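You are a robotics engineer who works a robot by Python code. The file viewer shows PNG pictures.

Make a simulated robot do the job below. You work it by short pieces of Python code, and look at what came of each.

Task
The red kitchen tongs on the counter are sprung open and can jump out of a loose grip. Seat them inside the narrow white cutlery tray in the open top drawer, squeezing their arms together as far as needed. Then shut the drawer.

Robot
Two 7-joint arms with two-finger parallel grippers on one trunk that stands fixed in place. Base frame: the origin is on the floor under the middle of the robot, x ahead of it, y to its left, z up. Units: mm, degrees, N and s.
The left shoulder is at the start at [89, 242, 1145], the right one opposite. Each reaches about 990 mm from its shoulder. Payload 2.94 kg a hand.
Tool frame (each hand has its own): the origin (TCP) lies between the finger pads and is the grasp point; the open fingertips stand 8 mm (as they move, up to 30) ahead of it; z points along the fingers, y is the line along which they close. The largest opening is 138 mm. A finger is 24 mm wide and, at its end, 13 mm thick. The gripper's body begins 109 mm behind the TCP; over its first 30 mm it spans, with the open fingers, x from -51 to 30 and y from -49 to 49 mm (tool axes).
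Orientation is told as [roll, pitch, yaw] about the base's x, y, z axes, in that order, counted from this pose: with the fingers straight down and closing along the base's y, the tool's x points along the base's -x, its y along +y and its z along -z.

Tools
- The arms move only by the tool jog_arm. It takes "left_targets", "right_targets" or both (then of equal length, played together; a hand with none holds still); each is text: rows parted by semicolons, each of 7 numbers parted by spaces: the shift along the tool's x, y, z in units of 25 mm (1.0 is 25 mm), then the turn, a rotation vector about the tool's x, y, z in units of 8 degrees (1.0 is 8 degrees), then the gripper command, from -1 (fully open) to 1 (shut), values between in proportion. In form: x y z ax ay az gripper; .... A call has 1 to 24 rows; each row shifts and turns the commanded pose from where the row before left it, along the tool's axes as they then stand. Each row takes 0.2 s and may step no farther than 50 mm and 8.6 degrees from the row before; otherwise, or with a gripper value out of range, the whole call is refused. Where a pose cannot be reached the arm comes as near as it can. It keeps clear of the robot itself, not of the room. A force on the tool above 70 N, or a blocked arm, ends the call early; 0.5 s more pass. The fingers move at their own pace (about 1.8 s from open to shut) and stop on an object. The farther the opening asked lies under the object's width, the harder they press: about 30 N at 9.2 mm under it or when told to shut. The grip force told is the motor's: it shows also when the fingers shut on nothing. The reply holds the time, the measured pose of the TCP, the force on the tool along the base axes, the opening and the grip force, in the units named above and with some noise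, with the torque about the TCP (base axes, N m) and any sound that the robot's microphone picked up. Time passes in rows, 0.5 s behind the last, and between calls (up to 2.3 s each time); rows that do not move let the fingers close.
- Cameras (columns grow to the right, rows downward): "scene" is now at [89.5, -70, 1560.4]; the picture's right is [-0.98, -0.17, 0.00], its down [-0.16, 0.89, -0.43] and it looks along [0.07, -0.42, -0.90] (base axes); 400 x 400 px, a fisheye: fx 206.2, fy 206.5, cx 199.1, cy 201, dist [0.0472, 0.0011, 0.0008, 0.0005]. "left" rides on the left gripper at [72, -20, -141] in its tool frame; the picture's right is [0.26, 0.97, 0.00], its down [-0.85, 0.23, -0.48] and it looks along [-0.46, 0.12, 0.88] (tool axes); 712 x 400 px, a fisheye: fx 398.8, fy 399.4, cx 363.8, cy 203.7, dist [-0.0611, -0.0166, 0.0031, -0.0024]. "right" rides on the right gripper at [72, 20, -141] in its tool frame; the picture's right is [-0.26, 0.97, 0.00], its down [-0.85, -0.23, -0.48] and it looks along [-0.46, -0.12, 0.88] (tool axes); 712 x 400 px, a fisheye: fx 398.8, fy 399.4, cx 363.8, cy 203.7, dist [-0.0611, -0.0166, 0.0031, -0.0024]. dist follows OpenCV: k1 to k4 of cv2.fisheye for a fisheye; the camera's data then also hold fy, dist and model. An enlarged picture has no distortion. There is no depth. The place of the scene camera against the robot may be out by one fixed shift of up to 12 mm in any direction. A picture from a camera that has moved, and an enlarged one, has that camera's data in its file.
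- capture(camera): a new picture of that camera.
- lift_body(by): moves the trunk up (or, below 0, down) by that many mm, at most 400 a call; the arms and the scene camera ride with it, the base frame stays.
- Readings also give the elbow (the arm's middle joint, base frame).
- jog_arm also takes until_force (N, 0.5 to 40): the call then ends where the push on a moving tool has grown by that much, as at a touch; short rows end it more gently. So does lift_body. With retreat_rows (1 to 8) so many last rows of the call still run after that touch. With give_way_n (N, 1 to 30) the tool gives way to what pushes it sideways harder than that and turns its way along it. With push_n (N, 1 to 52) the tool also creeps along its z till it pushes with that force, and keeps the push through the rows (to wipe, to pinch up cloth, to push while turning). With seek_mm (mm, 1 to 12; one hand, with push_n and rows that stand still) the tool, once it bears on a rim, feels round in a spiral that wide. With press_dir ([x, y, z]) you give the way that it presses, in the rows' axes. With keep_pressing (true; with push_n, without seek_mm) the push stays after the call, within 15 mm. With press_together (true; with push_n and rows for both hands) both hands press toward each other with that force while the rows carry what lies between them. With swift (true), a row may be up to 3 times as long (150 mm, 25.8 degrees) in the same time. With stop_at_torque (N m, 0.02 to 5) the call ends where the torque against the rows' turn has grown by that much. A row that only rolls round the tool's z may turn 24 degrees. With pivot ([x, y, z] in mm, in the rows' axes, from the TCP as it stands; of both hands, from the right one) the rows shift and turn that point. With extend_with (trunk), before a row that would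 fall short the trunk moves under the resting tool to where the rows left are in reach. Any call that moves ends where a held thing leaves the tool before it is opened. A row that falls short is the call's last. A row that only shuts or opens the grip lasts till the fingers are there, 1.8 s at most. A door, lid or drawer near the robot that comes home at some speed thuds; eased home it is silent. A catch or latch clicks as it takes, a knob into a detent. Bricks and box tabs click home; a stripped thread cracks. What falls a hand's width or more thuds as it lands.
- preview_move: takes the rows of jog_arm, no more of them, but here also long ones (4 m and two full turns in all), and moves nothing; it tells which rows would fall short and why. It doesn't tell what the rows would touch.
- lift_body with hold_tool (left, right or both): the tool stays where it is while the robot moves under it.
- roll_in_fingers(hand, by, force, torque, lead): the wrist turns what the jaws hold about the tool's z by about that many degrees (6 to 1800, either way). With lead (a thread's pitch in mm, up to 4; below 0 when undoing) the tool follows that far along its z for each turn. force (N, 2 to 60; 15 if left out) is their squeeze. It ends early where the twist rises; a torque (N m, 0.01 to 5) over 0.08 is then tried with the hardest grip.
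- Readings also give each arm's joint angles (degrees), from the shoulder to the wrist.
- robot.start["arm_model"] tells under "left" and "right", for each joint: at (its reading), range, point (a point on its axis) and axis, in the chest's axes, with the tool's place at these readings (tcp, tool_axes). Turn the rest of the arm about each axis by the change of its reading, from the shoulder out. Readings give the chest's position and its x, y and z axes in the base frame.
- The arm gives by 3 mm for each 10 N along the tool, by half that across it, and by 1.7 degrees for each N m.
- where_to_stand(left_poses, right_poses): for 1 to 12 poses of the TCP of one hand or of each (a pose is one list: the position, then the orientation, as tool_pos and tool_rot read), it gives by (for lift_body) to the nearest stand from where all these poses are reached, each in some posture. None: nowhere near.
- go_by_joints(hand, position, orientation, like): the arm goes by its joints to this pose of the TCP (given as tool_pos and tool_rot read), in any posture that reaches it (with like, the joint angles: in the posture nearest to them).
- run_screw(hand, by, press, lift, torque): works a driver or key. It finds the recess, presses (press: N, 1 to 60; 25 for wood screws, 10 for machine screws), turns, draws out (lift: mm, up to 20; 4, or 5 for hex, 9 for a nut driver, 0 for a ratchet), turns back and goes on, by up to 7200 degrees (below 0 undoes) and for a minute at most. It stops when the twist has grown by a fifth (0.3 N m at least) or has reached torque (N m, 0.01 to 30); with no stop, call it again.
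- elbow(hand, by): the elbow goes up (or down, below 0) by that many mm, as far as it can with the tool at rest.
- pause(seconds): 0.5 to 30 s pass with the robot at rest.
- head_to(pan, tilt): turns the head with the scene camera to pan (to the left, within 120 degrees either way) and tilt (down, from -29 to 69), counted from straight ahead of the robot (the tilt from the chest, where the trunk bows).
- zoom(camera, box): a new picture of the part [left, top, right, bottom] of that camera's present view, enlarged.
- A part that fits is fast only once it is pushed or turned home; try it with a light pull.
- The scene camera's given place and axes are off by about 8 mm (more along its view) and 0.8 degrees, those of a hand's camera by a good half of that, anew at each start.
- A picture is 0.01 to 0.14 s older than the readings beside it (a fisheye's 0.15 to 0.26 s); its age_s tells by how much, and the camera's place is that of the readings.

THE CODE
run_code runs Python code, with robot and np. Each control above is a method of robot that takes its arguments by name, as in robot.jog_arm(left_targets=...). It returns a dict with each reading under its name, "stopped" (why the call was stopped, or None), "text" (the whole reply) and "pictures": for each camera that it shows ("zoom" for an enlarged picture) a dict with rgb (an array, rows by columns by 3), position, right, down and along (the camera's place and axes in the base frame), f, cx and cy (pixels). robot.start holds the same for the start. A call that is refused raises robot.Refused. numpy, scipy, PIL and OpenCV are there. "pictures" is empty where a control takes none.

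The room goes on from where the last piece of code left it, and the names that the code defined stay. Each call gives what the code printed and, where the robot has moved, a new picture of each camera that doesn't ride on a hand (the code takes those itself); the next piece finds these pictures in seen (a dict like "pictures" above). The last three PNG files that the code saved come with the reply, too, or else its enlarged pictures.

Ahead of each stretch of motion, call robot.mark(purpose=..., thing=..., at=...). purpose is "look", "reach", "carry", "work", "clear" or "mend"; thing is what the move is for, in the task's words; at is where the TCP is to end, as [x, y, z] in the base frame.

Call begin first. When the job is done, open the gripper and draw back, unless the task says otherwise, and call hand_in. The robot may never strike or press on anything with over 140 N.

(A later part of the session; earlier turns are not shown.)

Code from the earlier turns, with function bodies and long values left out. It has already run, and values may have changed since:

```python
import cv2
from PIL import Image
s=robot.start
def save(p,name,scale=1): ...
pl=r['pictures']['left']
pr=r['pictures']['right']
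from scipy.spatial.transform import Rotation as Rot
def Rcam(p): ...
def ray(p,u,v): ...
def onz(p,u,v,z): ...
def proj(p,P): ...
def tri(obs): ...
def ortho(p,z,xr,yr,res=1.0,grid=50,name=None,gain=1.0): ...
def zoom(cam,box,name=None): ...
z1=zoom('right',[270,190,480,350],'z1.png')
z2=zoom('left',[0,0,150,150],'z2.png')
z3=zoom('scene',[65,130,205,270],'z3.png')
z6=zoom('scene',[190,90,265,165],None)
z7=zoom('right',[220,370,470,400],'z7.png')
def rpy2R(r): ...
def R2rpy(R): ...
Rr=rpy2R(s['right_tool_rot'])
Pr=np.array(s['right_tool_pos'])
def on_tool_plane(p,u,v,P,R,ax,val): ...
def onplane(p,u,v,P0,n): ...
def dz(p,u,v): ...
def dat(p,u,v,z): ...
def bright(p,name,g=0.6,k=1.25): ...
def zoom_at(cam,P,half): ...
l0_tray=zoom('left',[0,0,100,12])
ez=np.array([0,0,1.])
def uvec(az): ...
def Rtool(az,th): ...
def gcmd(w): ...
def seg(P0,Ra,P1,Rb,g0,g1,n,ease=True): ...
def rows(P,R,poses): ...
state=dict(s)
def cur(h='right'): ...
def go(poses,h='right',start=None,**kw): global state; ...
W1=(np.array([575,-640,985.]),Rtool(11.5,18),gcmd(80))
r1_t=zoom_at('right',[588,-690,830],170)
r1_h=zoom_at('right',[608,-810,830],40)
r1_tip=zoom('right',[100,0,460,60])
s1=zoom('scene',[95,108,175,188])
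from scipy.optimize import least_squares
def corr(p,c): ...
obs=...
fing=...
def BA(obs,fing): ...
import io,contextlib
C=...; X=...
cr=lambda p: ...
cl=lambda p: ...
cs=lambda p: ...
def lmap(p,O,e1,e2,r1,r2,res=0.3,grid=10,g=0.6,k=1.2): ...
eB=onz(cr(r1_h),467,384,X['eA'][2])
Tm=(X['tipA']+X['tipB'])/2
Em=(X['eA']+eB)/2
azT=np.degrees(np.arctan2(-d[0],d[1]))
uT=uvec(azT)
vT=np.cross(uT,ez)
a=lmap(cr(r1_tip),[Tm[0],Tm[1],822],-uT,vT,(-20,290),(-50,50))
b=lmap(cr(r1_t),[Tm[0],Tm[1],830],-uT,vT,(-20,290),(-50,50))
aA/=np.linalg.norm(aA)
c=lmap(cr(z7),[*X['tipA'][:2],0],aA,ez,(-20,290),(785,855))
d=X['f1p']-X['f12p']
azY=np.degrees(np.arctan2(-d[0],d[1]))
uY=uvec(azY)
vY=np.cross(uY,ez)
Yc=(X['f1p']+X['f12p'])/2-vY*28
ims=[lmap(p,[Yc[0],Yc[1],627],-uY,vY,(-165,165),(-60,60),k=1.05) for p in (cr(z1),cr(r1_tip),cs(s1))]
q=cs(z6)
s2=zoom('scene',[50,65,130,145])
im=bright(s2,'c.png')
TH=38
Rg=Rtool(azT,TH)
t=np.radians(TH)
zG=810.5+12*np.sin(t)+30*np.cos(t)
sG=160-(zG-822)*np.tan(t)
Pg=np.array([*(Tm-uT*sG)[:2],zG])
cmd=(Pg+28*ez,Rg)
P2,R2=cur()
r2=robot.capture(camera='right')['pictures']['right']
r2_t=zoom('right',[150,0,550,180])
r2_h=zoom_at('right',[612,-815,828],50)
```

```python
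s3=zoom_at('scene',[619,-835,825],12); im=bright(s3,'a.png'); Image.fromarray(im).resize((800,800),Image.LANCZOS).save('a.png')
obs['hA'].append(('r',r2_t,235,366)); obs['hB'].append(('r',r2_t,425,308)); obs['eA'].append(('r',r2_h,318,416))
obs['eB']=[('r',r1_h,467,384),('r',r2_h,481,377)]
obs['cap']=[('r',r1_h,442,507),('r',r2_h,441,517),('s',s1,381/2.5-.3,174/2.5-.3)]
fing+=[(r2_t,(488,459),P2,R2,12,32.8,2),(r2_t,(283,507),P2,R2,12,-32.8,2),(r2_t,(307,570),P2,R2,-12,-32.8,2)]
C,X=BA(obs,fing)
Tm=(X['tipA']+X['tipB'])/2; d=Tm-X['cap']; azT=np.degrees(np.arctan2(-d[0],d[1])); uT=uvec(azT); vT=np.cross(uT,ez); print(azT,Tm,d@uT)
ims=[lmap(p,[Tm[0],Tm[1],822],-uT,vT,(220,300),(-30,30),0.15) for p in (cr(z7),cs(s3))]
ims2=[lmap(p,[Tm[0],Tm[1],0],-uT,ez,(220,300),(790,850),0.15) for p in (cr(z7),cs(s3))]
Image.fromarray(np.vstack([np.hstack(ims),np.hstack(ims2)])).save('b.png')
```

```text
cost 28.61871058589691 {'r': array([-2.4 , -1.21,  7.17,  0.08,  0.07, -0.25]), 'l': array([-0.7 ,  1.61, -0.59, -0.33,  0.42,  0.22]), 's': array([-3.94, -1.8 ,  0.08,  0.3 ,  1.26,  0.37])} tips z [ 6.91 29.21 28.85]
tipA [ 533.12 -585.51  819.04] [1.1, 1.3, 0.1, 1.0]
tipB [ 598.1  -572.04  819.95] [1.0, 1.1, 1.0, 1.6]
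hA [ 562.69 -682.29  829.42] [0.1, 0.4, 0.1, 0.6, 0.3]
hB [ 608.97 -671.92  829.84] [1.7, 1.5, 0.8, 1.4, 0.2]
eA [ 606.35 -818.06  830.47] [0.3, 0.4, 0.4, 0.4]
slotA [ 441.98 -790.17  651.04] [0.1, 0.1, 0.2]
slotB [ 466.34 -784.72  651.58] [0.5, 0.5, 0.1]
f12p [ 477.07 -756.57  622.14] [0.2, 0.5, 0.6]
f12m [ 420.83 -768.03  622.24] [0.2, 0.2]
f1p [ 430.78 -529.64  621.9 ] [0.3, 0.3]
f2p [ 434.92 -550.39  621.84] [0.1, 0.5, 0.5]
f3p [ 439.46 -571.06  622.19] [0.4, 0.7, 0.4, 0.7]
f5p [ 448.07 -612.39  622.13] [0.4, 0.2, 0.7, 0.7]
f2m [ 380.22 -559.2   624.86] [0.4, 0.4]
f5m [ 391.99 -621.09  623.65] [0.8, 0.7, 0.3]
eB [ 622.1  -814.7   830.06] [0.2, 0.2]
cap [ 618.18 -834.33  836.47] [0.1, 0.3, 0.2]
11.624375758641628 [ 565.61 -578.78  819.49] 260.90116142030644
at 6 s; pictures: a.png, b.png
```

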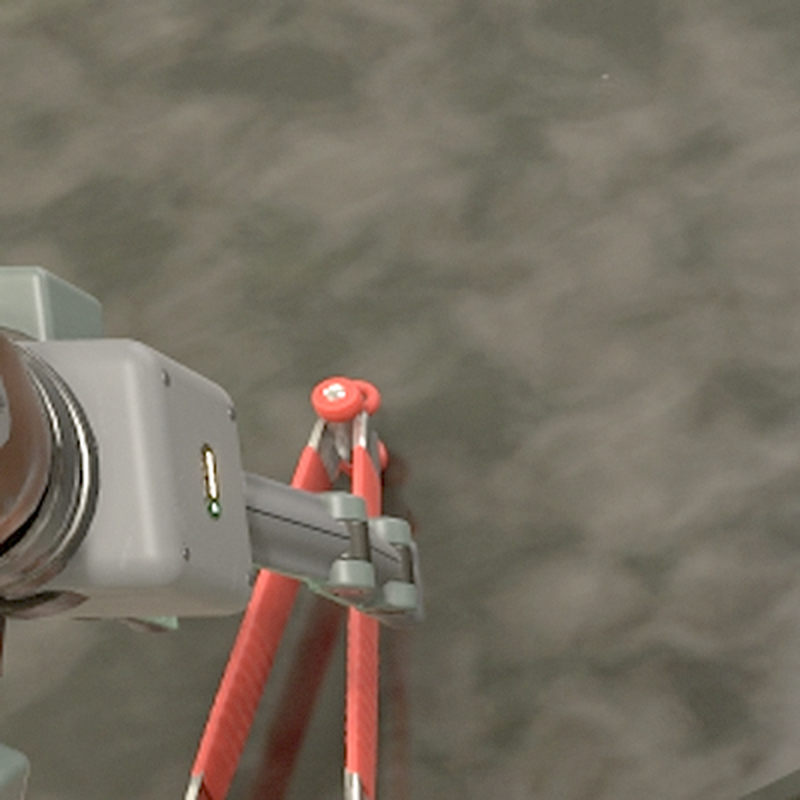

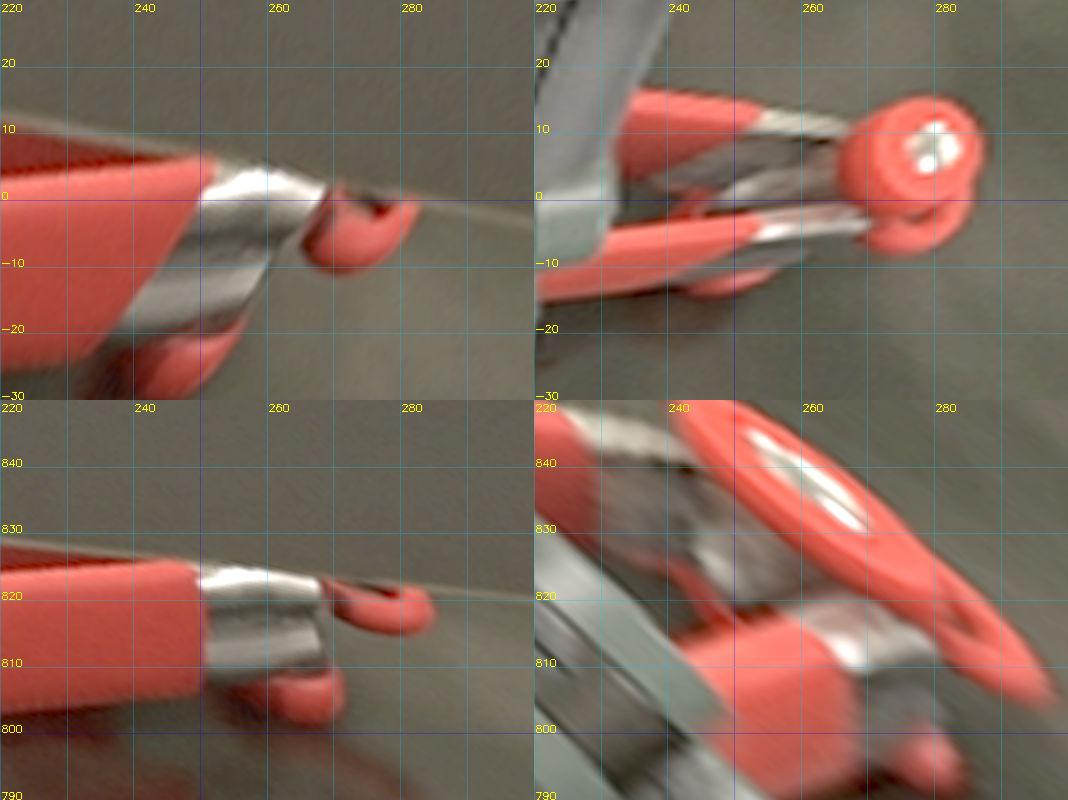

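```python
Rg=Rtool(azT,TH); Pg=np.array([*(Tm-uT*145)[:2],840.0]); print(Pg)
P,R=cur()
robot.mark(purpose='reach',thing='red kitchen tongs',at=Pg.tolist())
poses=seg(P,R,Pg,Rg,gcmd(64),gcmd(56),4)+[(Pg,Rg,gcmd(w)) for w in (48,38,28,18,8,0,0)]
r=go(poses)
P3,R3=cur()
r3=robot.capture(camera='right')['pictures']['right']; save(r3,'a.png',1.5)
r3_t=zoom('right',[100,0,600,60]); bright(r3_t,'b.png',0.7,1.1)
s4=zoom('scene',[90,105,150,165]); im=bright(s4,'c.png'); Image.fromarray(im).resize((800,800),Image.LANCZOS).save('c.png')
```

```text
[ 594.82 -720.8   840.  ]
stopped: None
t: 11.0
right_tool_pos: [594.7, -719.1, 841.0]
right_tool_rot: [0.2, -38.0, -78.6]
right_wrist_force: [-0.6, -0.1, 0.0]
right_mean force: [-0.09, -0.02, 0.16]
right_ft_torque: [-0.01, -0.01, 0.01]
right_grip_width: 12.7
right_grip_force: 27.2
right_joint angles: [85.7, 9.7, 104.4, 72.1, -86.7, -50.4, 16.1]
right_elbow: [451.7, -235.1, 1056.4]
right joints allow a turn about the tool's z of: [150.0, -190.0]
trunk travel left (down, up): [-298.0, 436.0]
chest position: [43.1, 0.2, 1128.3]
chest axes: [[0.9924, 0.0, -0.1229], [0.0, 1.0, 0.0003], [0.1229, -0.0003, 0.9924]]
head pan, tilt: [-79.9, 64.8]
at 11 s; pictures: scene, a.png, b.png, c.png
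```

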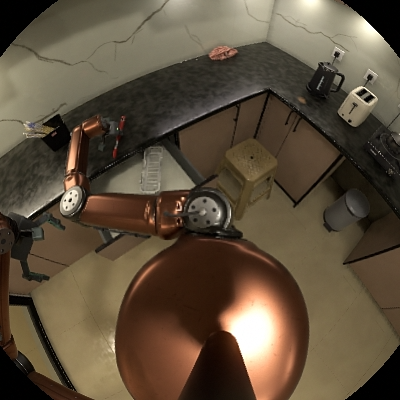

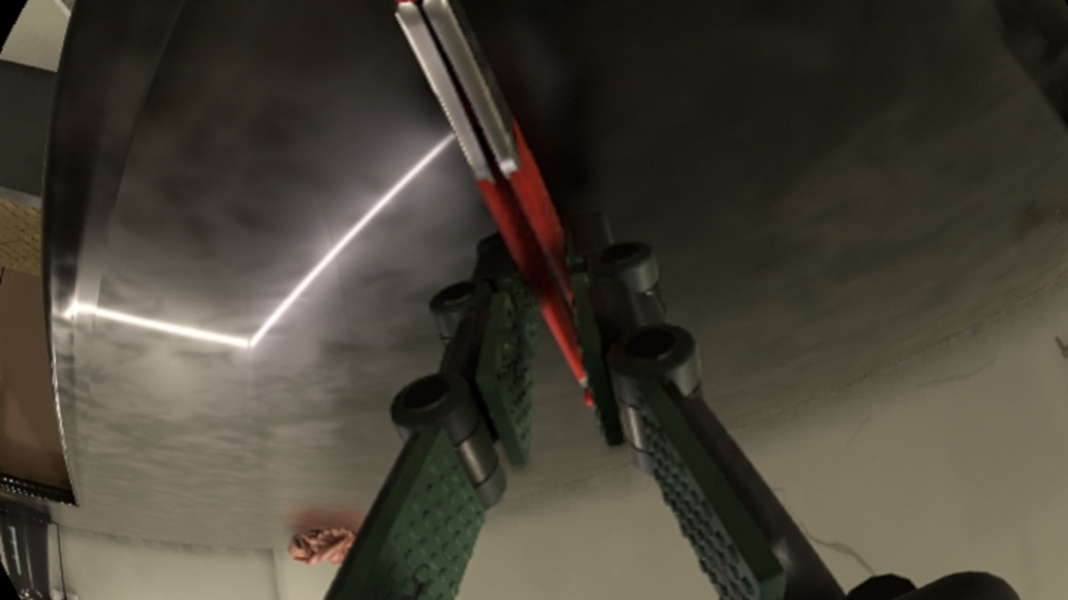

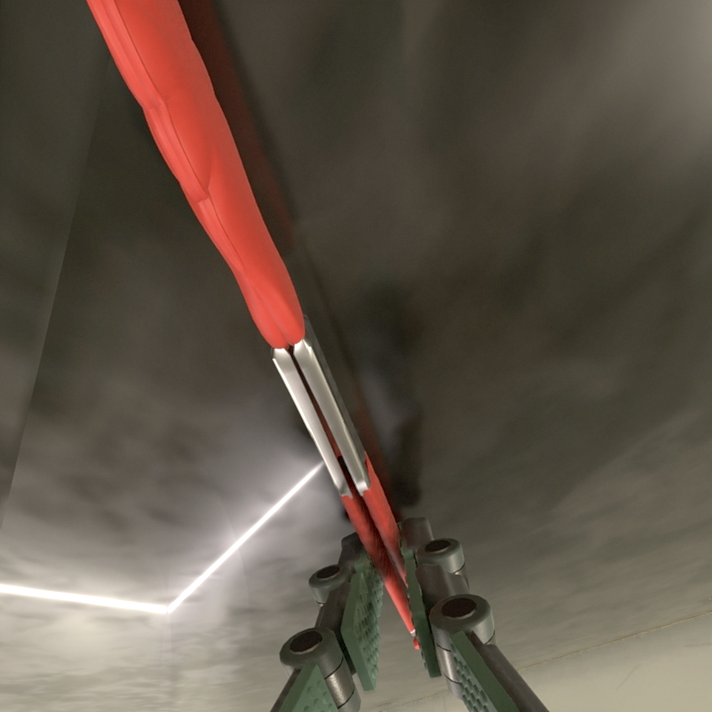

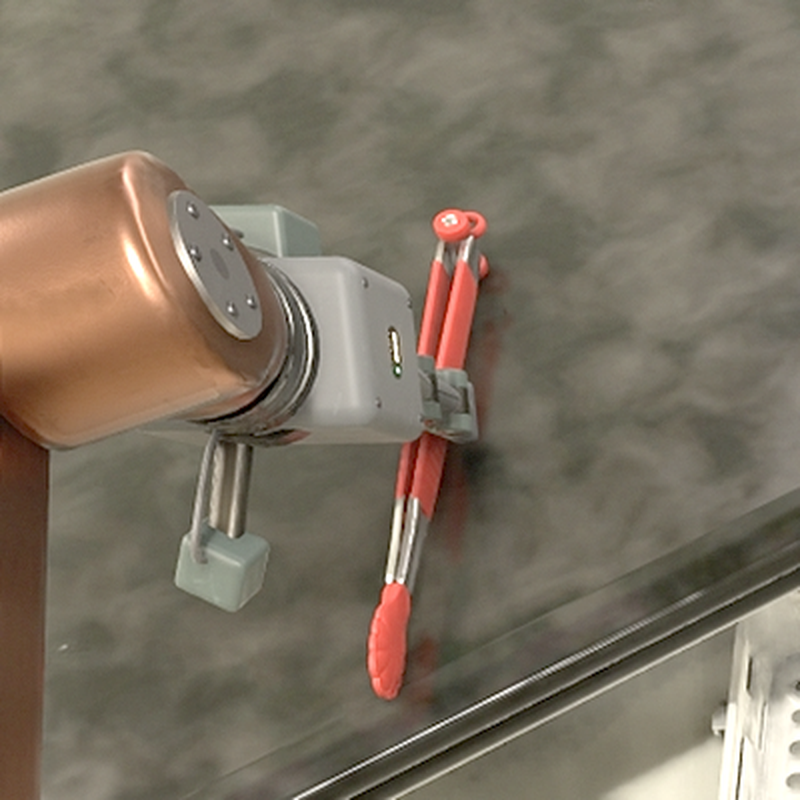

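```python
# commanded pose bookkeeping
cP=cmd[0]+cmd[1]@(R.T@(Pg-P)); cR=cmd[1]@R.T@Rg; cmd=(cP,cR); print(cP,R2rpy(cR))
def ts(Q): return np.array([-(Q-Tm)@uT,(Q-Tm)@vT,Q[2]])
print('before hA',ts(X['hA']),'hB',ts(X['hB']))
print('hA',ts(onz(cr(r3_t),346,495,829.5)),'hB',ts(onz(cr(r3_t),363,491,829.7)))
print('cap',ts(onz(cs(s4),450/2-.25,220/2-.25,836.5)),'tip',ts(onz(cs(s4),387/2-.25,697/2-.25,819.5)))
r3_w=zoom('right',[0,0,712,12]); bright(r3_w,'a.png',0.7,1.1)
# arm model
AM=s['arm_model']['right']
def fk(q):
    Rm=np.eye(3); tm=np.zeros(3); pts=[];axs=[]
    for i in range(7):
        p=np.array(AM['point'][i]); a=np.array(AM['axis'][i]); a=a/np.linalg.norm(a)
        pts.append(Rm@p+tm); axs.append(Rm@a)
        Ri=Rot.from_rotvec(a*np.radians(q[i]-AM['at'][i])).as_matrix(); tm=tm+Rm@(p-Ri@p); Rm=Rm@Ri
    Cx=np.array(state['chest axes']).T; cp=np.array(state['chest position'])
    return Cx@(Rm@np.array(AM['tcp'])+tm)+cp, Cx@Rm@np.array(AM['tool_axes']).T,[Cx@p+cp for p in pts],[Cx@a for a in axs]
o=fk(state['right_joint angles']); print(o[0],R2rpy(o[1])); print(np.array(o[2]),np.array(o[3]))
d=X['f1p']-X['f12p']; azY=np.degrees(np.arctan2(-d[0],d[1])); uY=uvec(azY); vY=np.cross(uY,ez)
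Yc=(X['f1p']+X['f12p'])/2-vY*28; print(azY,Yc)
Ry=Rtool(azY,TH)
def Yp(a,b,z): return np.array([*(Yc-uY*a+vY*b)[:2],z])
wp=[(cP+ez*50,Ry,1),(Yp(-120,0,890),Ry,1),(Yp(-120,0,750),Ry,1),(Yp(8,0,712),Ry,1),(Yp(8,0,660),Ry,1)]
print(robot.preview_move(right_targets=rows(cP,cR,wp))['text'])
```

```text
[ 595.35 -719.2   841.13] [  0.1  -38.   -78.34]
before hA [100.8  -23.72 829.42] hB [ 99.97  23.7  829.84]
hA [100.55  -2.55 829.5 ] hB [100.55   2.75 829.7 ]
cap [264.84   2.76 836.5 ] tip [ -1.31   0.37 819.5 ]
[ 592.47 -719.83  842.1 ] [  0.04 -37.95 -78.58]
[[  62.58 -174.4  1126.04]
 [  86.56 -242.3  1142.46]
 [ 195.25 -230.78 1116.71]
 [ 452.38 -235.42 1057.2 ]
 [ 525.1  -323.66 1044.74]
 [ 561.03 -564.99 1044.74]
 [ 567.75 -598.13 1001.34]] [[ 0.04 -0.96  0.29]
 [-0.19 -0.29 -0.94]
 [ 0.97  0.1  -0.23]
 [-0.23 -0.05 -0.97]
 [ 0.4  -0.91 -0.05]
 [-0.9  -0.41  0.17]
 [ 0.12 -0.6  -0.79]]
11.528861259681912 [ 426.49 -648.7   622.02]
every row is in reach
at 11 s; pictures: scene, a.png
```

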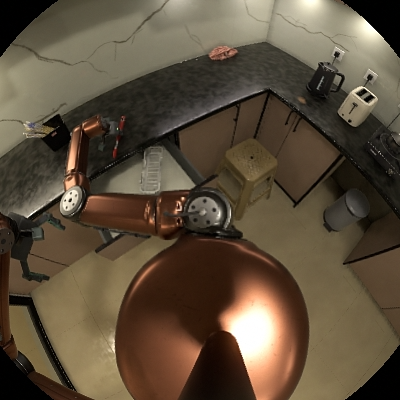

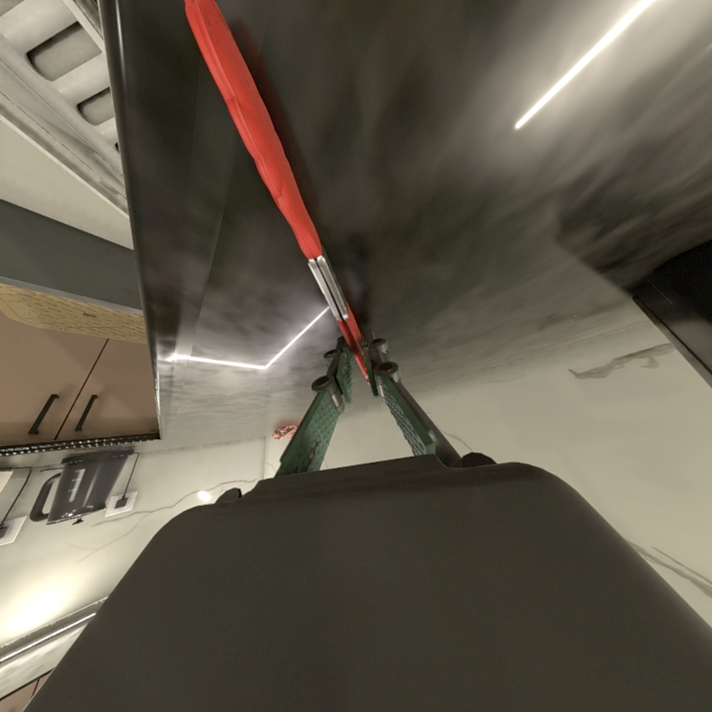

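```python
from scipy.interpolate import CubicSpline, PchipInterpolator
def curve(pts,Ra,Rb,g0,g1,n):
    pts=np.array(pts,float); L=np.r_[0,np.cumsum(np.linalg.norm(np.diff(pts,axis=0),axis=1))]; f=PchipInterpolator(L/L[-1],pts)
    rv=Rot.from_matrix(Ra.T@Rb).as_rotvec(); out=[]
    for i in range(1,n+1):
        t=i/n; k=0.25*t+0.75*(3*t*t-2*t**3)
        out.append((f(k),Ra@Rot.from_rotvec(rv*k).as_matrix(),g0+(g1-g0)*t))
    return out
def move(poses,**kw):
    global cmd
    r=go(poses,start=cmd,**kw)
    cmd=(np.array(poses[-1][0]),poses[-1][1]) if r['stopped'] is None else cur()
    print('cmd',cmd[0]); return r
poses=curve([cP,cP+ez*35+uT*3,[535,-635,893],Yp(-135,50,880),Yp(-148,4,845),Yp(-148,0,805)],cR,Ry,1,1,18)
for Q,_,_ in poses:
    H=Q-uY*144; print(Q,'ring d',round((H[0]-H[1])/2**.5),'bottom z',round(Q[2]-37))
pv=robot.preview_move(right_targets=rows(*cmd,poses))['text']; print(pv)
assert pv.startswith('every row')
robot.mark(purpose='carry',thing='red kitchen tongs',at=Yp(7,0,660).tolist())
r=move(poses)
P4,R4=cur()
r4=robot.capture(camera='right')['pictures']['right']; save(r4,'a.png',1.5)
r4_t=zoom('right',[100,0,600,60]); bright(r4_t,'b.png',0.7,1.1)
l4=zoom('left',[0,0,150,150]); bright(l4,'c.png')
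```

```text
[ 595.31 -719.    851.16] ring d 1049 bottom z 814
[ 595.1  -717.98  866.18] ring d 1049 bottom z 829
[ 594.56 -715.74  877.08] ring d 1047 bottom z 840
[ 588.56 -706.67  882.94] ring d 1036 bottom z 846
[ 574.31 -687.58  888.05] ring d 1012 bottom z 851
[ 554.56 -661.56  891.64] ring d 980 bottom z 855
[ 535.2  -635.29  893.  ] ring d 948 bottom z 856
[ 519.16 -608.25  892.54] ring d 917 bottom z 856
[ 503.63 -576.74  891.11] ring d 884 bottom z 854
[ 488.05 -546.17  888.73] ring d 851 bottom z 852
[ 471.9  -521.9   885.48] ring d 823 bottom z 848
[ 454.8  -508.21  881.53] ring d 801 bottom z 845
[ 434.01 -504.89  874.35] ring d 784 bottom z 837
[ 410.82 -503.32  859.22] ring d 767 bottom z 822
[ 400.49 -502.89  843.42] ring d 759 bottom z 806
[ 398.13 -503.01  827.93] ring d 757 bottom z 791
[ 397.1  -503.33  814.19] ring d 757 bottom z 777
[ 396.91 -503.68  805.  ] ring d 757 bottom z 768
every row is in reach
stopped: None
t: 16.7
right_tool_pos: [396.7, -505.0, 805.1]
right_tool_rot: [-0.2, -38.0, -78.2]
right_wrist_force: [-0.7, 0.2, -1.6]
right_ft_torque: [-0.01, -0.01, 0.02]
right_grip_width: 12.7
right_grip_force: 27.3
right_joint angles: [18.9, -9.2, 22.4, 128.2, -47.2, -105.3, 35.5]
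right_elbow: [166.3, -191.5, 764.9]
right joints allow a turn about the tool's z of: [0.0, -220.0]
trunk travel left (down, up): [-298.0, 436.0]
chest position: [45.2, -0.9, 1127.5]
chest axes: [[0.9924, 0.0, -0.1232], [0.0, 1.0, 0.0002], [0.1232, -0.0002, 0.9924]]
head pan, tilt: [-79.9, 64.8]
cmd [ 396.91 -503.68  805.  ]
at 17 s; pictures: scene, a.png, b.png, c.png
```

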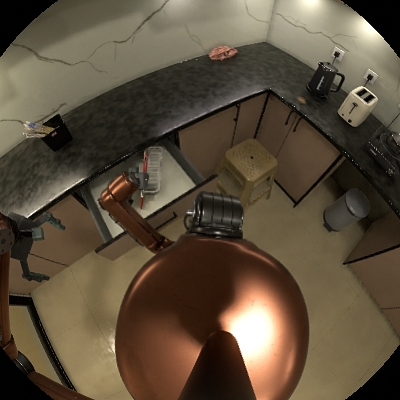

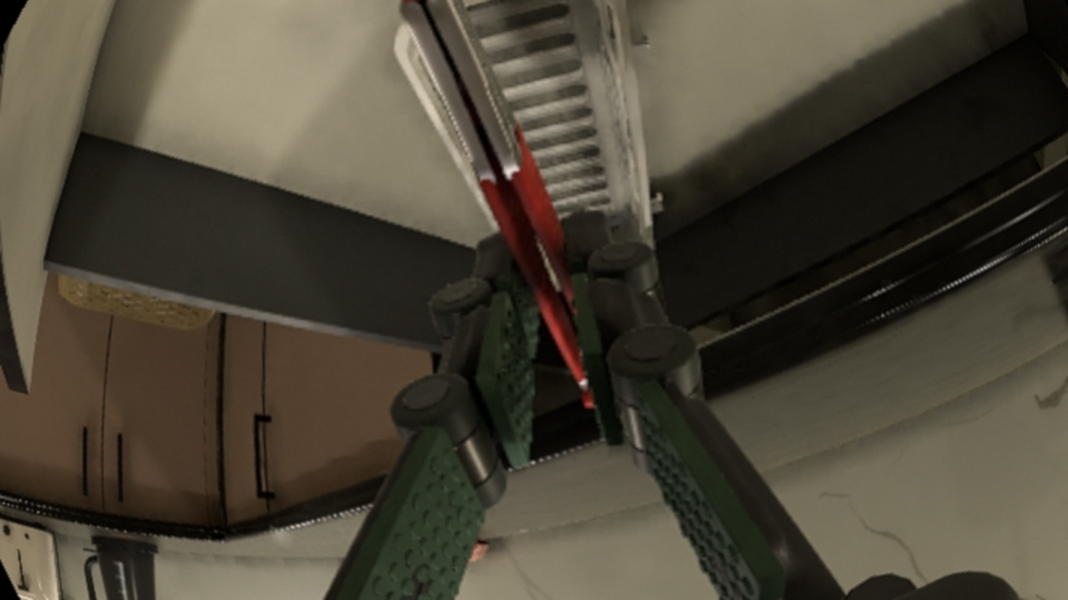

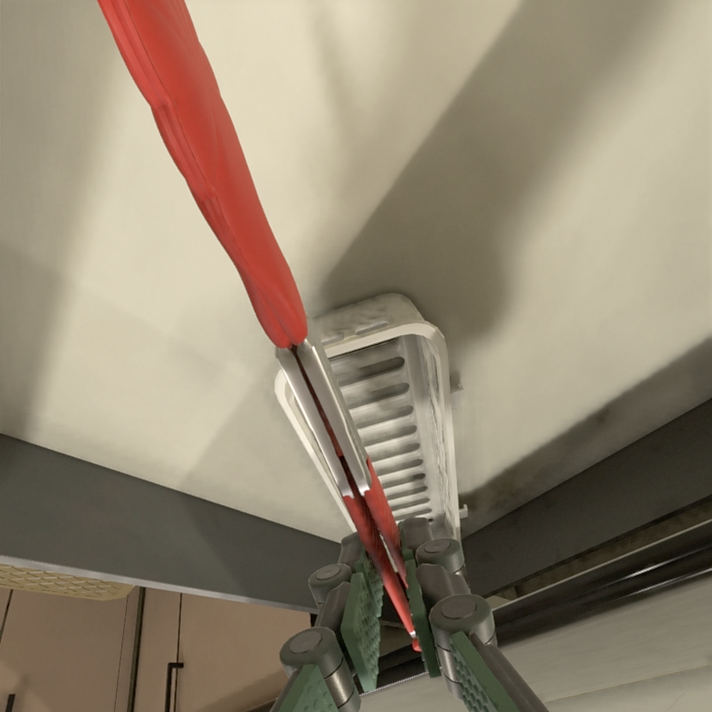

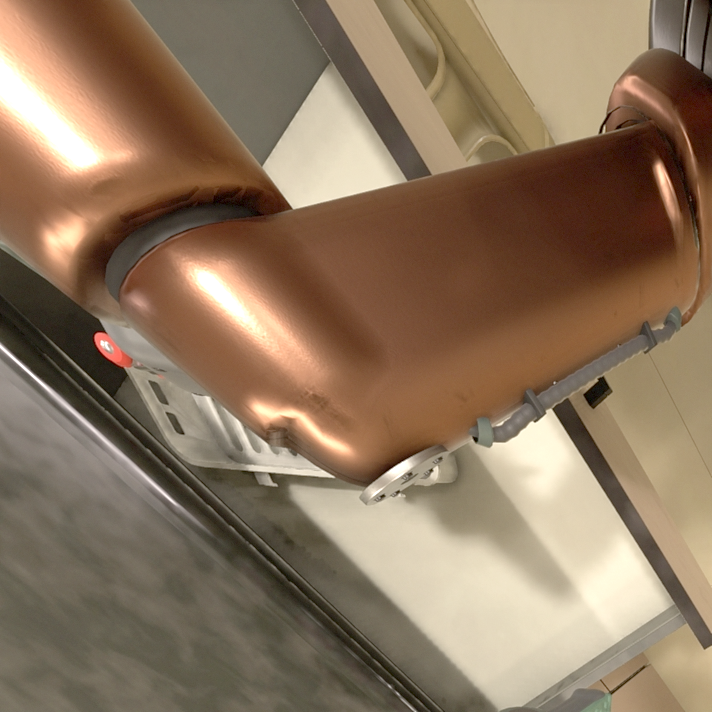

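```python
lo,hi=np.array(AM['range']).T
def ik(Pt,Rt,q0,j3=None):
    def f(q):
        p,Rm,_,_=fk(q); e=[*(p-Pt),*(Rot.from_matrix(Rm@Rt.T).as_rotvec(degrees=True)*5)]
        e+=list((q-q0)*0.01)
        if j3 is not None: e.append((q[2]-j3))
        return e
    so=least_squares(f,np.clip(q0,lo+.1,hi-.1),bounds=(lo,hi)); return so.x,np.linalg.norm(so.fun[:6])
def boxdist(p,d0,d1,ztop):
    d=(p[0]-p[1])/2**.5; return np.hypot(max(d0-d,0,d-d1),max(p[2]-ztop,0))
def clear(q,lift=0,front=463):
    _,_,pts,axs=fk(q); pts=[p+ez*lift for p in pts]; hub=pts[5]-90*axs[5]
    S=[a*(1-k)+b*k for a,b in [(pts[3],pts[4]),(pts[4],hub),(hub,pts[5])] for k in np.linspace(0,1,15)]
    return round(min(boxdist(p,front,front+18,772) for p in S)-50),round(min(boxdist(p,790,1400,805) for p in S)-50),pts[3],hub
qn=np.array(state['right_joint angles']); print('now',clear(qn))
for lift in (0,120,180):
    for a,z in ((-135,755),(7,659)):
        for j3 in (0,22,45,80):
            q,e=ik(Yp(a,0,z)-ez*lift,Ry,qn,j3); print(lift,a,j3,q.round(),round(e,1),clear(q,lift))
```

```text
now (65, 277, array([ 166.51, -192.94,  766.24]), array([ 428.29, -293.8 ,  974.78]))
0 -135 0 [   3.   20.    0.  127.  -20. -115.   72.] 0.0 (30, 264, array([  70.77, -374.29,  770.84]), array([ 381.41, -289.74,  904.74]))
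0 -135 22 [ 13.  -9.  22. 124. -43. -99.  42.] 0.0 (44, 250, array([ 132.52, -197.63,  758.35]), array([ 424.08, -301.61,  920.49]))
0 -135 45 [ 27. -23.  42. 123. -52. -85.  27.] 1.7 (62, 236, array([ 192.39, -109.  ,  797.91]), array([ 440.32, -315.35,  932.89]))
0 -135 80 [ 34. -23.  50. 122. -52. -85.  22.] 18.0 (65, 221, array([ 227.41, -105.48,  813.86]), array([ 450.55, -339.58,  946.81]))
0 7 0 [ -2.  38.   0. 105.  -0. -90.  86.] 0.0 (-12, 116, array([  45.01, -481.55,  830.59]), array([ 388.21, -429.97,  806.2 ]))
0 7 22 [  7.  13.  22. 102. -20. -86.  58.] 0.0 (-45, 116, array([  97.26, -345.06,  762.99]), array([ 430.96, -432.07,  814.48]))
0 7 45 [ 21.  -3.  45. 100. -34. -76.  37.] 0.0 (-40, 103, array([ 181.24, -241.68,  766.04]), array([ 458.5 , -444.58,  828.36]))
0 7 80 [ 47. -12.  80.  98. -47. -60.  14.] 0.0 (5, 79, array([ 301.33, -165.84,  836.38]), array([ 478.71, -466.79,  848.52]))
120 -135 0 [ -3.  11.   0. 112. -26. -94.  76.] 0.0 (77, 264, array([  28.42, -323.48,  878.77]), array([ 374.78, -289.63,  903.62]))
120 -135 22 [  5. -12.  22. 110. -42. -80.  54.] 0.0 (81, 262, array([  81.11, -179.49,  876.19]), array([ 408.88, -294.82,  912.91]))
120 -135 45 [ 15. -23.  38. 109. -48. -71.  42.] 2.6 (91, 248, array([ 131.62, -115.99,  899.29]), array([ 425.3 , -304.32,  921.18]))
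120 -135 80 [ 20. -23.  45. 108. -47. -71.  38.] 16.7 (95, 231, array([ 156.78, -115.39,  904.72]), array([ 437.37, -322.48,  928.66]))
120 7 0 [  0.  28.   0.  86. -11. -73.  86.] 0.0 (17, 116, array([  56.61, -423.09,  912.19]), array([ 388.36, -429.95,  806.21]))
120 7 22 [  7.  10.  22.  83. -25. -68.  66.] 0.0 (5, 116, array([  94.58, -322.56,  877.58]), array([ 419.8 , -429.82,  811.03]))
120 7 45 [ 18.  -3.  45.  82. -37. -59.  48.] 0.0 (12, 115, array([ 159.42, -244.06,  880.17]), array([ 444.46, -436.73,  820.16]))
120 7 80 [ 40. -11.  80.  81. -48. -45.  27.] 0.0 (47, 92, array([ 265.19, -184.33,  928.14]), array([ 468.81, -453.36,  836.7 ]))
180 -135 0 [ -4.   9.   0. 103. -28. -85.  80.] 0.0 (81, 264, array([  22.02, -309.52,  936.91]), array([ 368.76, -289.88,  902.87]))
180 -135 22 [  3. -12.  22. 101. -42. -72.  60.] 0.0 (88, 264, array([  68.93, -182.34,  935.44]), array([ 399.6 , -292.2 ,  909.46]))
180 -135 45 [ 14. -23.  40. 101. -49. -63.  48.] 1.9 (96, 254, array([ 121.61, -117.68,  957.06]), array([ 417.37, -299.6 ,  916.53]))
180 -135 80 [ 19. -23.  47.  99. -48. -62.  44.] 16.0 (102, 236, array([ 146.31, -117.34,  961.58]), array([ 430.75, -316.56,  921.38]))
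180 7 0 [  3.  24.   0.  74. -15. -64.  89.] 0.0 (28, 116, array([  74.04, -402.02,  961.93]), array([ 384.45, -430.6 ,  806.1 ]))
180 7 22 [  8.  10.  22.  71. -28. -58.  71.] 0.0 (23, 116, array([ 105.48, -320.8 ,  938.15]), array([ 411.1 , -428.95,  809.  ]))
180 7 45 [ 18.  -1.  45.  70. -40. -50.  56.] 0.0 (30, 116, array([ 159.54, -255.97,  940.24]), array([ 433.77, -432.85,  815.53]))
180 7 80 [ 37.  -8.  80.  68. -53. -37.  36.] 0.0 (61, 103, array([ 252.81, -205.12,  977.88]), array([ 459.02, -444.94,  828.73]))
at 17 s; pictures: none, as the robot has not moved
```

```python
robot.mark(purpose='carry',thing='red kitchen tongs',at=Yp(7,0,660).tolist())
r=robot.lift_body(by=200,hold_tool='right'); print(r['text']); state.update({k:v for k,v in r.items() if k!='pictures'})
r5=robot.capture(camera='right')['pictures']['right']; save(r5,'a.png',1.5)
r5_t=zoom('right',[250,0,450,100]); bright(r5_t,'b.png',0.7,1.1)
print(clear(np.array(state['right_joint angles'])))
```

```text
t: 17.6
left_tool_pos: [503.4, -89.7, 1059.2]
left_tool_rot: [0.1, 0.2, 0.0]
left_wrist_force: [0.7, -0.8, -0.5]
left_ft_torque: [-0.01, 0.03, 0.01]
left_grip_width: 138.2
left_grip_force: 0.2
left_joint angles: [96.1, 22.6, -47.2, 102.0, 96.4, -115.0, 100.2]
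left_elbow: [463.4, 236.2, 1166.6]
right_tool_pos: [396.8, -504.9, 804.7]
right_tool_rot: [-0.1, -38.0, -78.3]
right_wrist_force: [0.7, 0.8, -1.2]
right_ft_torque: [-0.01, 0.0, -0.04]
right_grip_width: 12.7
right_grip_force: 27.7
right_joint angles: [18.5, -9.5, 22.5, 127.7, -47.0, -104.6, 35.9]
right_elbow: [165.4, -192.4, 770.4]
right hand out of reach, approached as far as the arm can: row 1
trunk travel left (down, up): [-302.0, 432.0]
chest position: [44.0, -0.5, 1131.5]
chest axes: [[0.9927, 0.0, -0.1204], [0.0, 1.0, 0.0003], [0.1204, -0.0003, 0.9927]]
head pan, tilt: [-79.9, 64.8]
(68, 277, array([ 163.65, -190.92,  770.14]), array([ 427.96, -293.5 ,  974.58]))
at 18 s; pictures: scene, a.png, b.png
```

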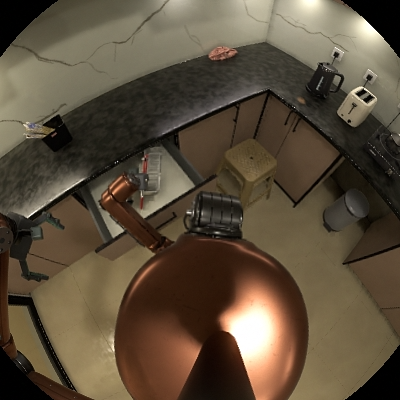

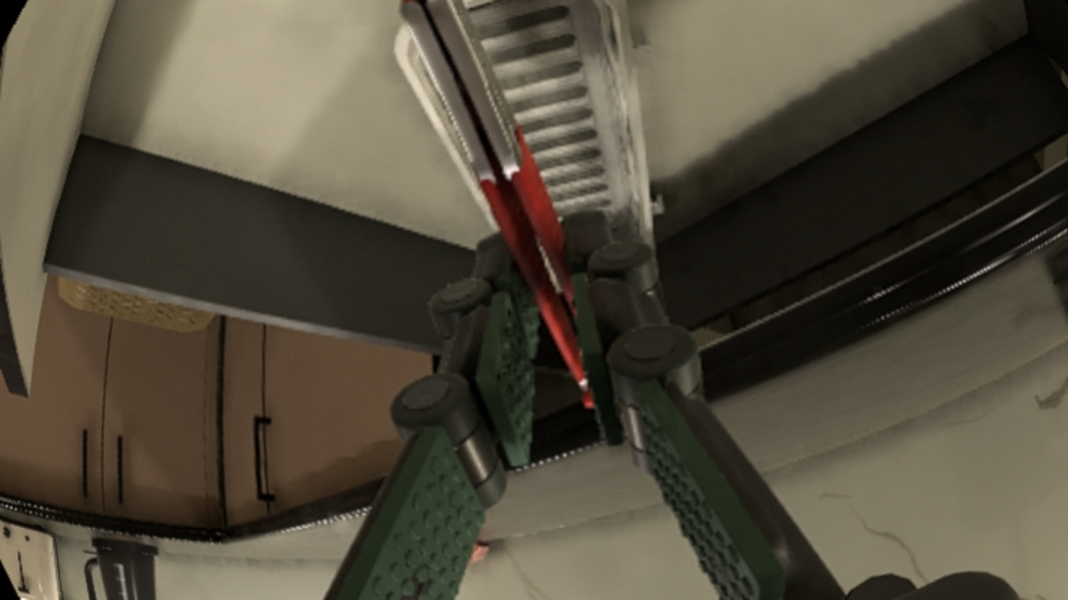

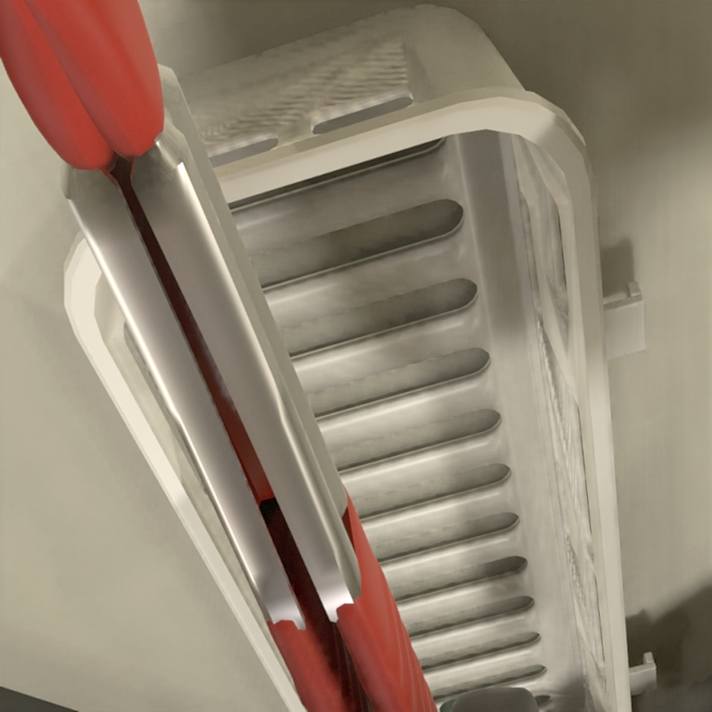

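```python
print(r['stopped'])
for name,Q in dict(zero=cmd[0],down5=cmd[0]-5*ez,down20=cmd[0]-20*ez,down200=cmd[0]-200*ez,fw=Yp(-110,0,755)).items():
    print(name,robot.preview_move(right_targets=rows(*cmd,[(Q,Ry,1)]))['text'])
qn=np.array(state['right_joint angles'])
for a,z in ((-135,765),(-110,755),(-80,750)):
    for j3 in (0,22,35):
        q,e=ik(Yp(a,0,z),Ry,qn,j3); print(a,z,j3,q.round(),round(e,1),clear(q))
P5,R5=cur()
ims=[lmap(cr(r5_t),[Yc[0],Yc[1],z],-uY,vY,(-165,165),(-60,60),k=1.05) for z in (663,622)]
Image.fromarray(np.vstack(ims)).save('c.png')
```

```text
None
zero every row is in reach
down5 every row is in reach
down20 every row is in reach
down200 every row is in reach
fw every row is in reach
-135 765 0 [   3.   18.    1.  127.  -22. -115.   70.] 0.7 (34, 269, array([  75.72, -364.74,  771.9 ]), array([ 384.85, -289.81,  914.83]))
-135 765 22 [  14.   -9.   22.  124.  -43. -100.   41.] 0.0 (49, 253, array([ 135.88, -199.64,  762.87]), array([ 424.69, -301.96,  930.84]))
-135 765 35 [ 23. -19.  35. 123. -50. -90.  31.] 0.0 (63, 244, array([ 175.84, -132.53,  787.9 ]), array([ 436.25, -310.25,  938.99]))
-110 755 0 [   1.   26.    0.  125.  -13. -113.   77.] 0.0 (23, 246, array([  64.27, -411.77,  790.62]), array([ 379.09, -314.14,  903.51]))
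-110 755 22 [  12.   -4.   22.  122.  -38. -100.   44.] 0.0 (31, 233, array([ 129.4 , -232.92,  758.85]), array([ 426.1 , -324.49,  918.77]))
-110 755 35 [ 21. -15.  35. 121. -46. -91.  33.] 0.0 (43, 223, array([ 173.08, -163.  ,  778.27]), array([ 439.4 , -333.18,  927.5 ]))
-80 750 0 [  -0.   33.    0.  123.   -6. -111.   82.] 0.0 (17, 222, array([  57.16, -451.62,  812.97]), array([ 377.21, -343.97,  897.61]))
-80 750 22 [  11.    2.   22.  119.  -32. -100.   47.] 0.0 (15, 211, array([ 124.76, -272.78,  758.57]), array([ 428.27, -352.02,  911.75]))
-80 750 35 [ 20.  -9.  35. 118. -41. -92.  35.] 0.0 (25, 200, array([ 172.33, -199.85,  771.12]), array([ 443.55, -361.12,  921.1 ]))
at 18 s; pictures: scene, c.png
```

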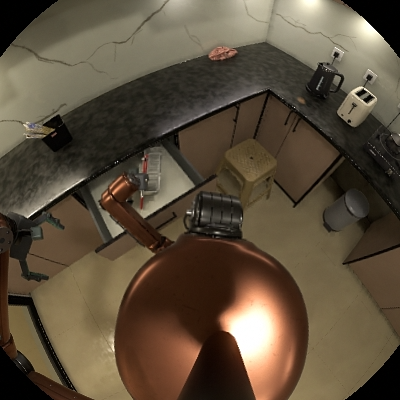

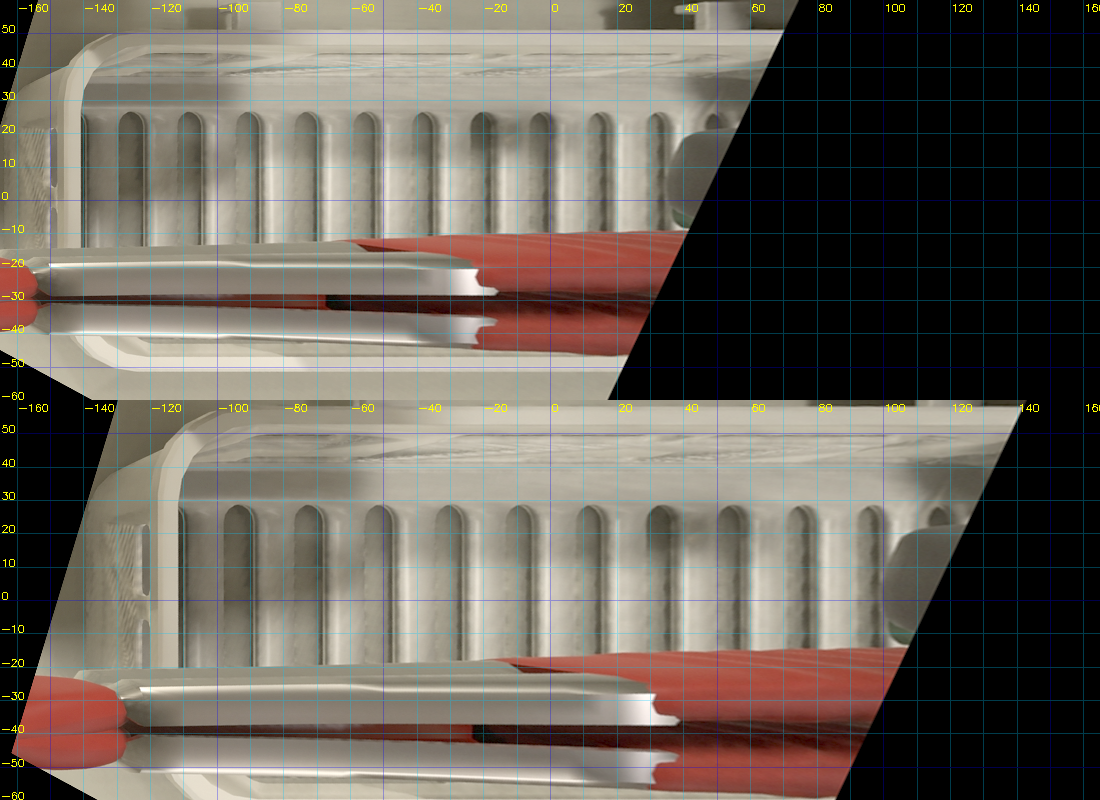

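```python
robot.mark(purpose='carry',thing='red kitchen tongs',at=Yp(7,0,660).tolist())
r=move(seg(*cmd,Yp(-136,0,765),Ry,1,1,4))
print(clear(np.array(state['right_joint angles'])))
if r['stopped'] is None:
    r=robot.lift_body(by=200,hold_tool='right'); print(r['text']); state.update({k:v for k,v in r.items() if k!='pictures'})
    print(clear(np.array(state['right_joint angles'])))
r6=robot.capture(camera='right')['pictures']['right']; save(r6,'a.png',1.5)
```

```text
stopped: None
t: 19.1
right_tool_pos: [398.1, -515.8, 765.0]
right_tool_rot: [-0.1, -38.0, -78.3]
right_wrist_force: [0.0, -0.5, -0.9]
right_ft_torque: [-0.02, -0.02, -0.01]
right_grip_width: 12.7
right_grip_force: 27.8
right_joint angles: [13.0, -7.7, 20.9, 124.2, -42.3, -100.3, 42.3]
right_elbow: [130.1, -205.3, 762.5]
right joints allow a turn about the tool's z of: [0.0, -240.0]
trunk travel left (down, up): [-302.0, 432.0]
chest position: [43.0, 0.6, 1131.4]
chest axes: [[0.9928, 0.0, -0.1197], [0.0, 1.0, 0.0003], [0.1197, -0.0003, 0.9928]]
head pan, tilt: [-79.9, 64.8]
cmd [ 399.31 -515.44  765.  ]
(50, 257, array([ 130.28, -204.22,  761.28]), array([ 421.11, -299.66,  929.79]))
t: 20.0
left_tool_pos: [503.2, -88.4, 1066.2]
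left_tool_rot: [0.1, 0.2, 0.0]
left_wrist_force: [0.0, 0.1, 0.2]
left_ft_torque: [0.02, 0.02, 0.0]
left_grip_width: 138.2
left_grip_force: 0.0
left_joint angles: [96.0, 22.6, -47.3, 101.8, 96.4, -114.8, 99.9]
left_elbow: [462.5, 236.2, 1173.8]
right_tool_pos: [397.9, -517.1, 763.5]
right_tool_rot: [-0.1, -38.1, -78.2]
right_wrist_force: [-1.1, 0.7, -1.0]
right_ft_torque: [-0.02, -0.01, -0.03]
right_grip_width: 12.7
right_grip_force: 27.7
right_joint angles: [12.3, -8.0, 20.9, 123.2, -42.2, -99.1, 43.0]
right_elbow: [126.8, -202.4, 767.6]
right hand out of reach, approached as far as the arm can: row 1
trunk travel left (down, up): [-310.0, 424.0]
chest position: [41.7, -0.2, 1138.3]
chest axes: [[0.9934, 0.0, -0.1149], [0.0, 1.0, 0.0003], [0.1149, -0.0003, 0.9934]]
head pan, tilt: [-79.9, 64.8]
(52, 256, array([ 126.23, -203.47,  768.03]), array([ 420.93, -300.56,  928.7 ]))
at 20 s; pictures: scene, a.png
```

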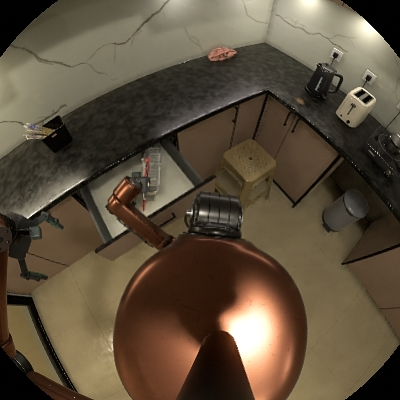

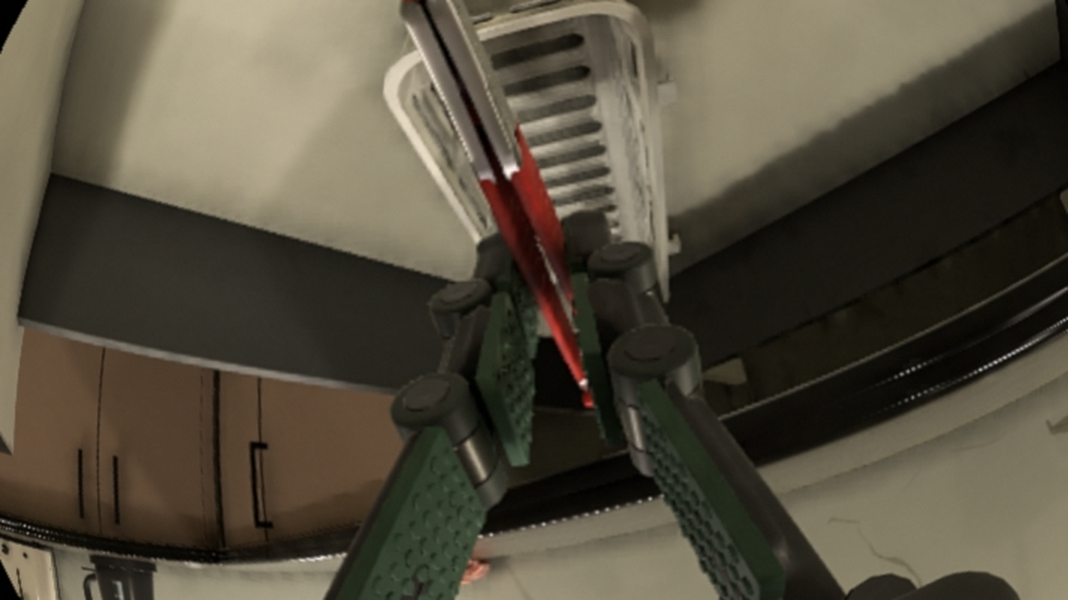

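```python
qn=np.array(state['right_joint angles'])
Rd=Rtool(azY,28); Qd=Yp(-90,0,760)
for j3 in (0,20,35):
    q,e=ik(Qd,Rd,qn,j3); print(j3,q.round(),round(e,1),clear(q))
robot.mark(purpose='carry',thing='red kitchen tongs',at=Yp(7,0,660).tolist())
r=move(seg(*cmd,Qd,Rd,1,1,6))
print(clear(np.array(state['right_joint angles'])))
r6=robot.capture(camera='right')['pictures']['right']; save(r6,'a.png',1.5)
l6=zoom('left',[0,0,150,150]); bright(l6,'c.png')
```

```text
0 [  -1.   44.    0.  126.   17. -113.   93.] 0.0 (57, 224, array([  57.49, -510.36,  866.66]), array([ 363.33, -365.63,  944.7 ]))
20 [  11.   11.   20.  120.  -17. -114.   53.] 0.0 (17, 222, array([ 128.02, -329.58,  774.58]), array([ 424.73, -369.27,  953.12]))
35 [  22.   -3.   35.  118.  -33. -106.   34.] 0.0 (27, 206, array([ 189.07, -237.81,  780.71]), array([ 448.49, -383.72,  963.17]))
stopped: None
t: 21.8
right_tool_pos: [407.4, -562.4, 759.9]
right_tool_rot: [0.1, -28.4, -78.4]
right_wrist_force: [0.6, -0.2, -1.1]
right_ft_torque: [-0.03, -0.03, 0.02]
right_grip_width: 12.7
right_grip_force: 27.7
right_joint angles: [19.7, -0.6, 32.1, 118.6, -30.0, -107.2, 37.1]
right_elbow: [174.6, -254.8, 776.9]
right joints allow a turn about the tool's z of: [180.0, -300.0]
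trunk travel left (down, up): [-310.0, 424.0]
chest position: [41.3, -0.2, 1138.3]
chest axes: [[0.9934, 0.0, -0.1145], [0.0, 1.0, 0.0003], [0.1145, -0.0003, 0.9934]]
head pan, tilt: [-79.9, 64.8]
cmd [ 408.5  -560.51  760.  ]
(25, 209, array([ 175.  , -252.33,  776.36]), array([ 442.35, -380.87,  960.25]))
at 22 s; pictures: scene, a.png, c.png
```

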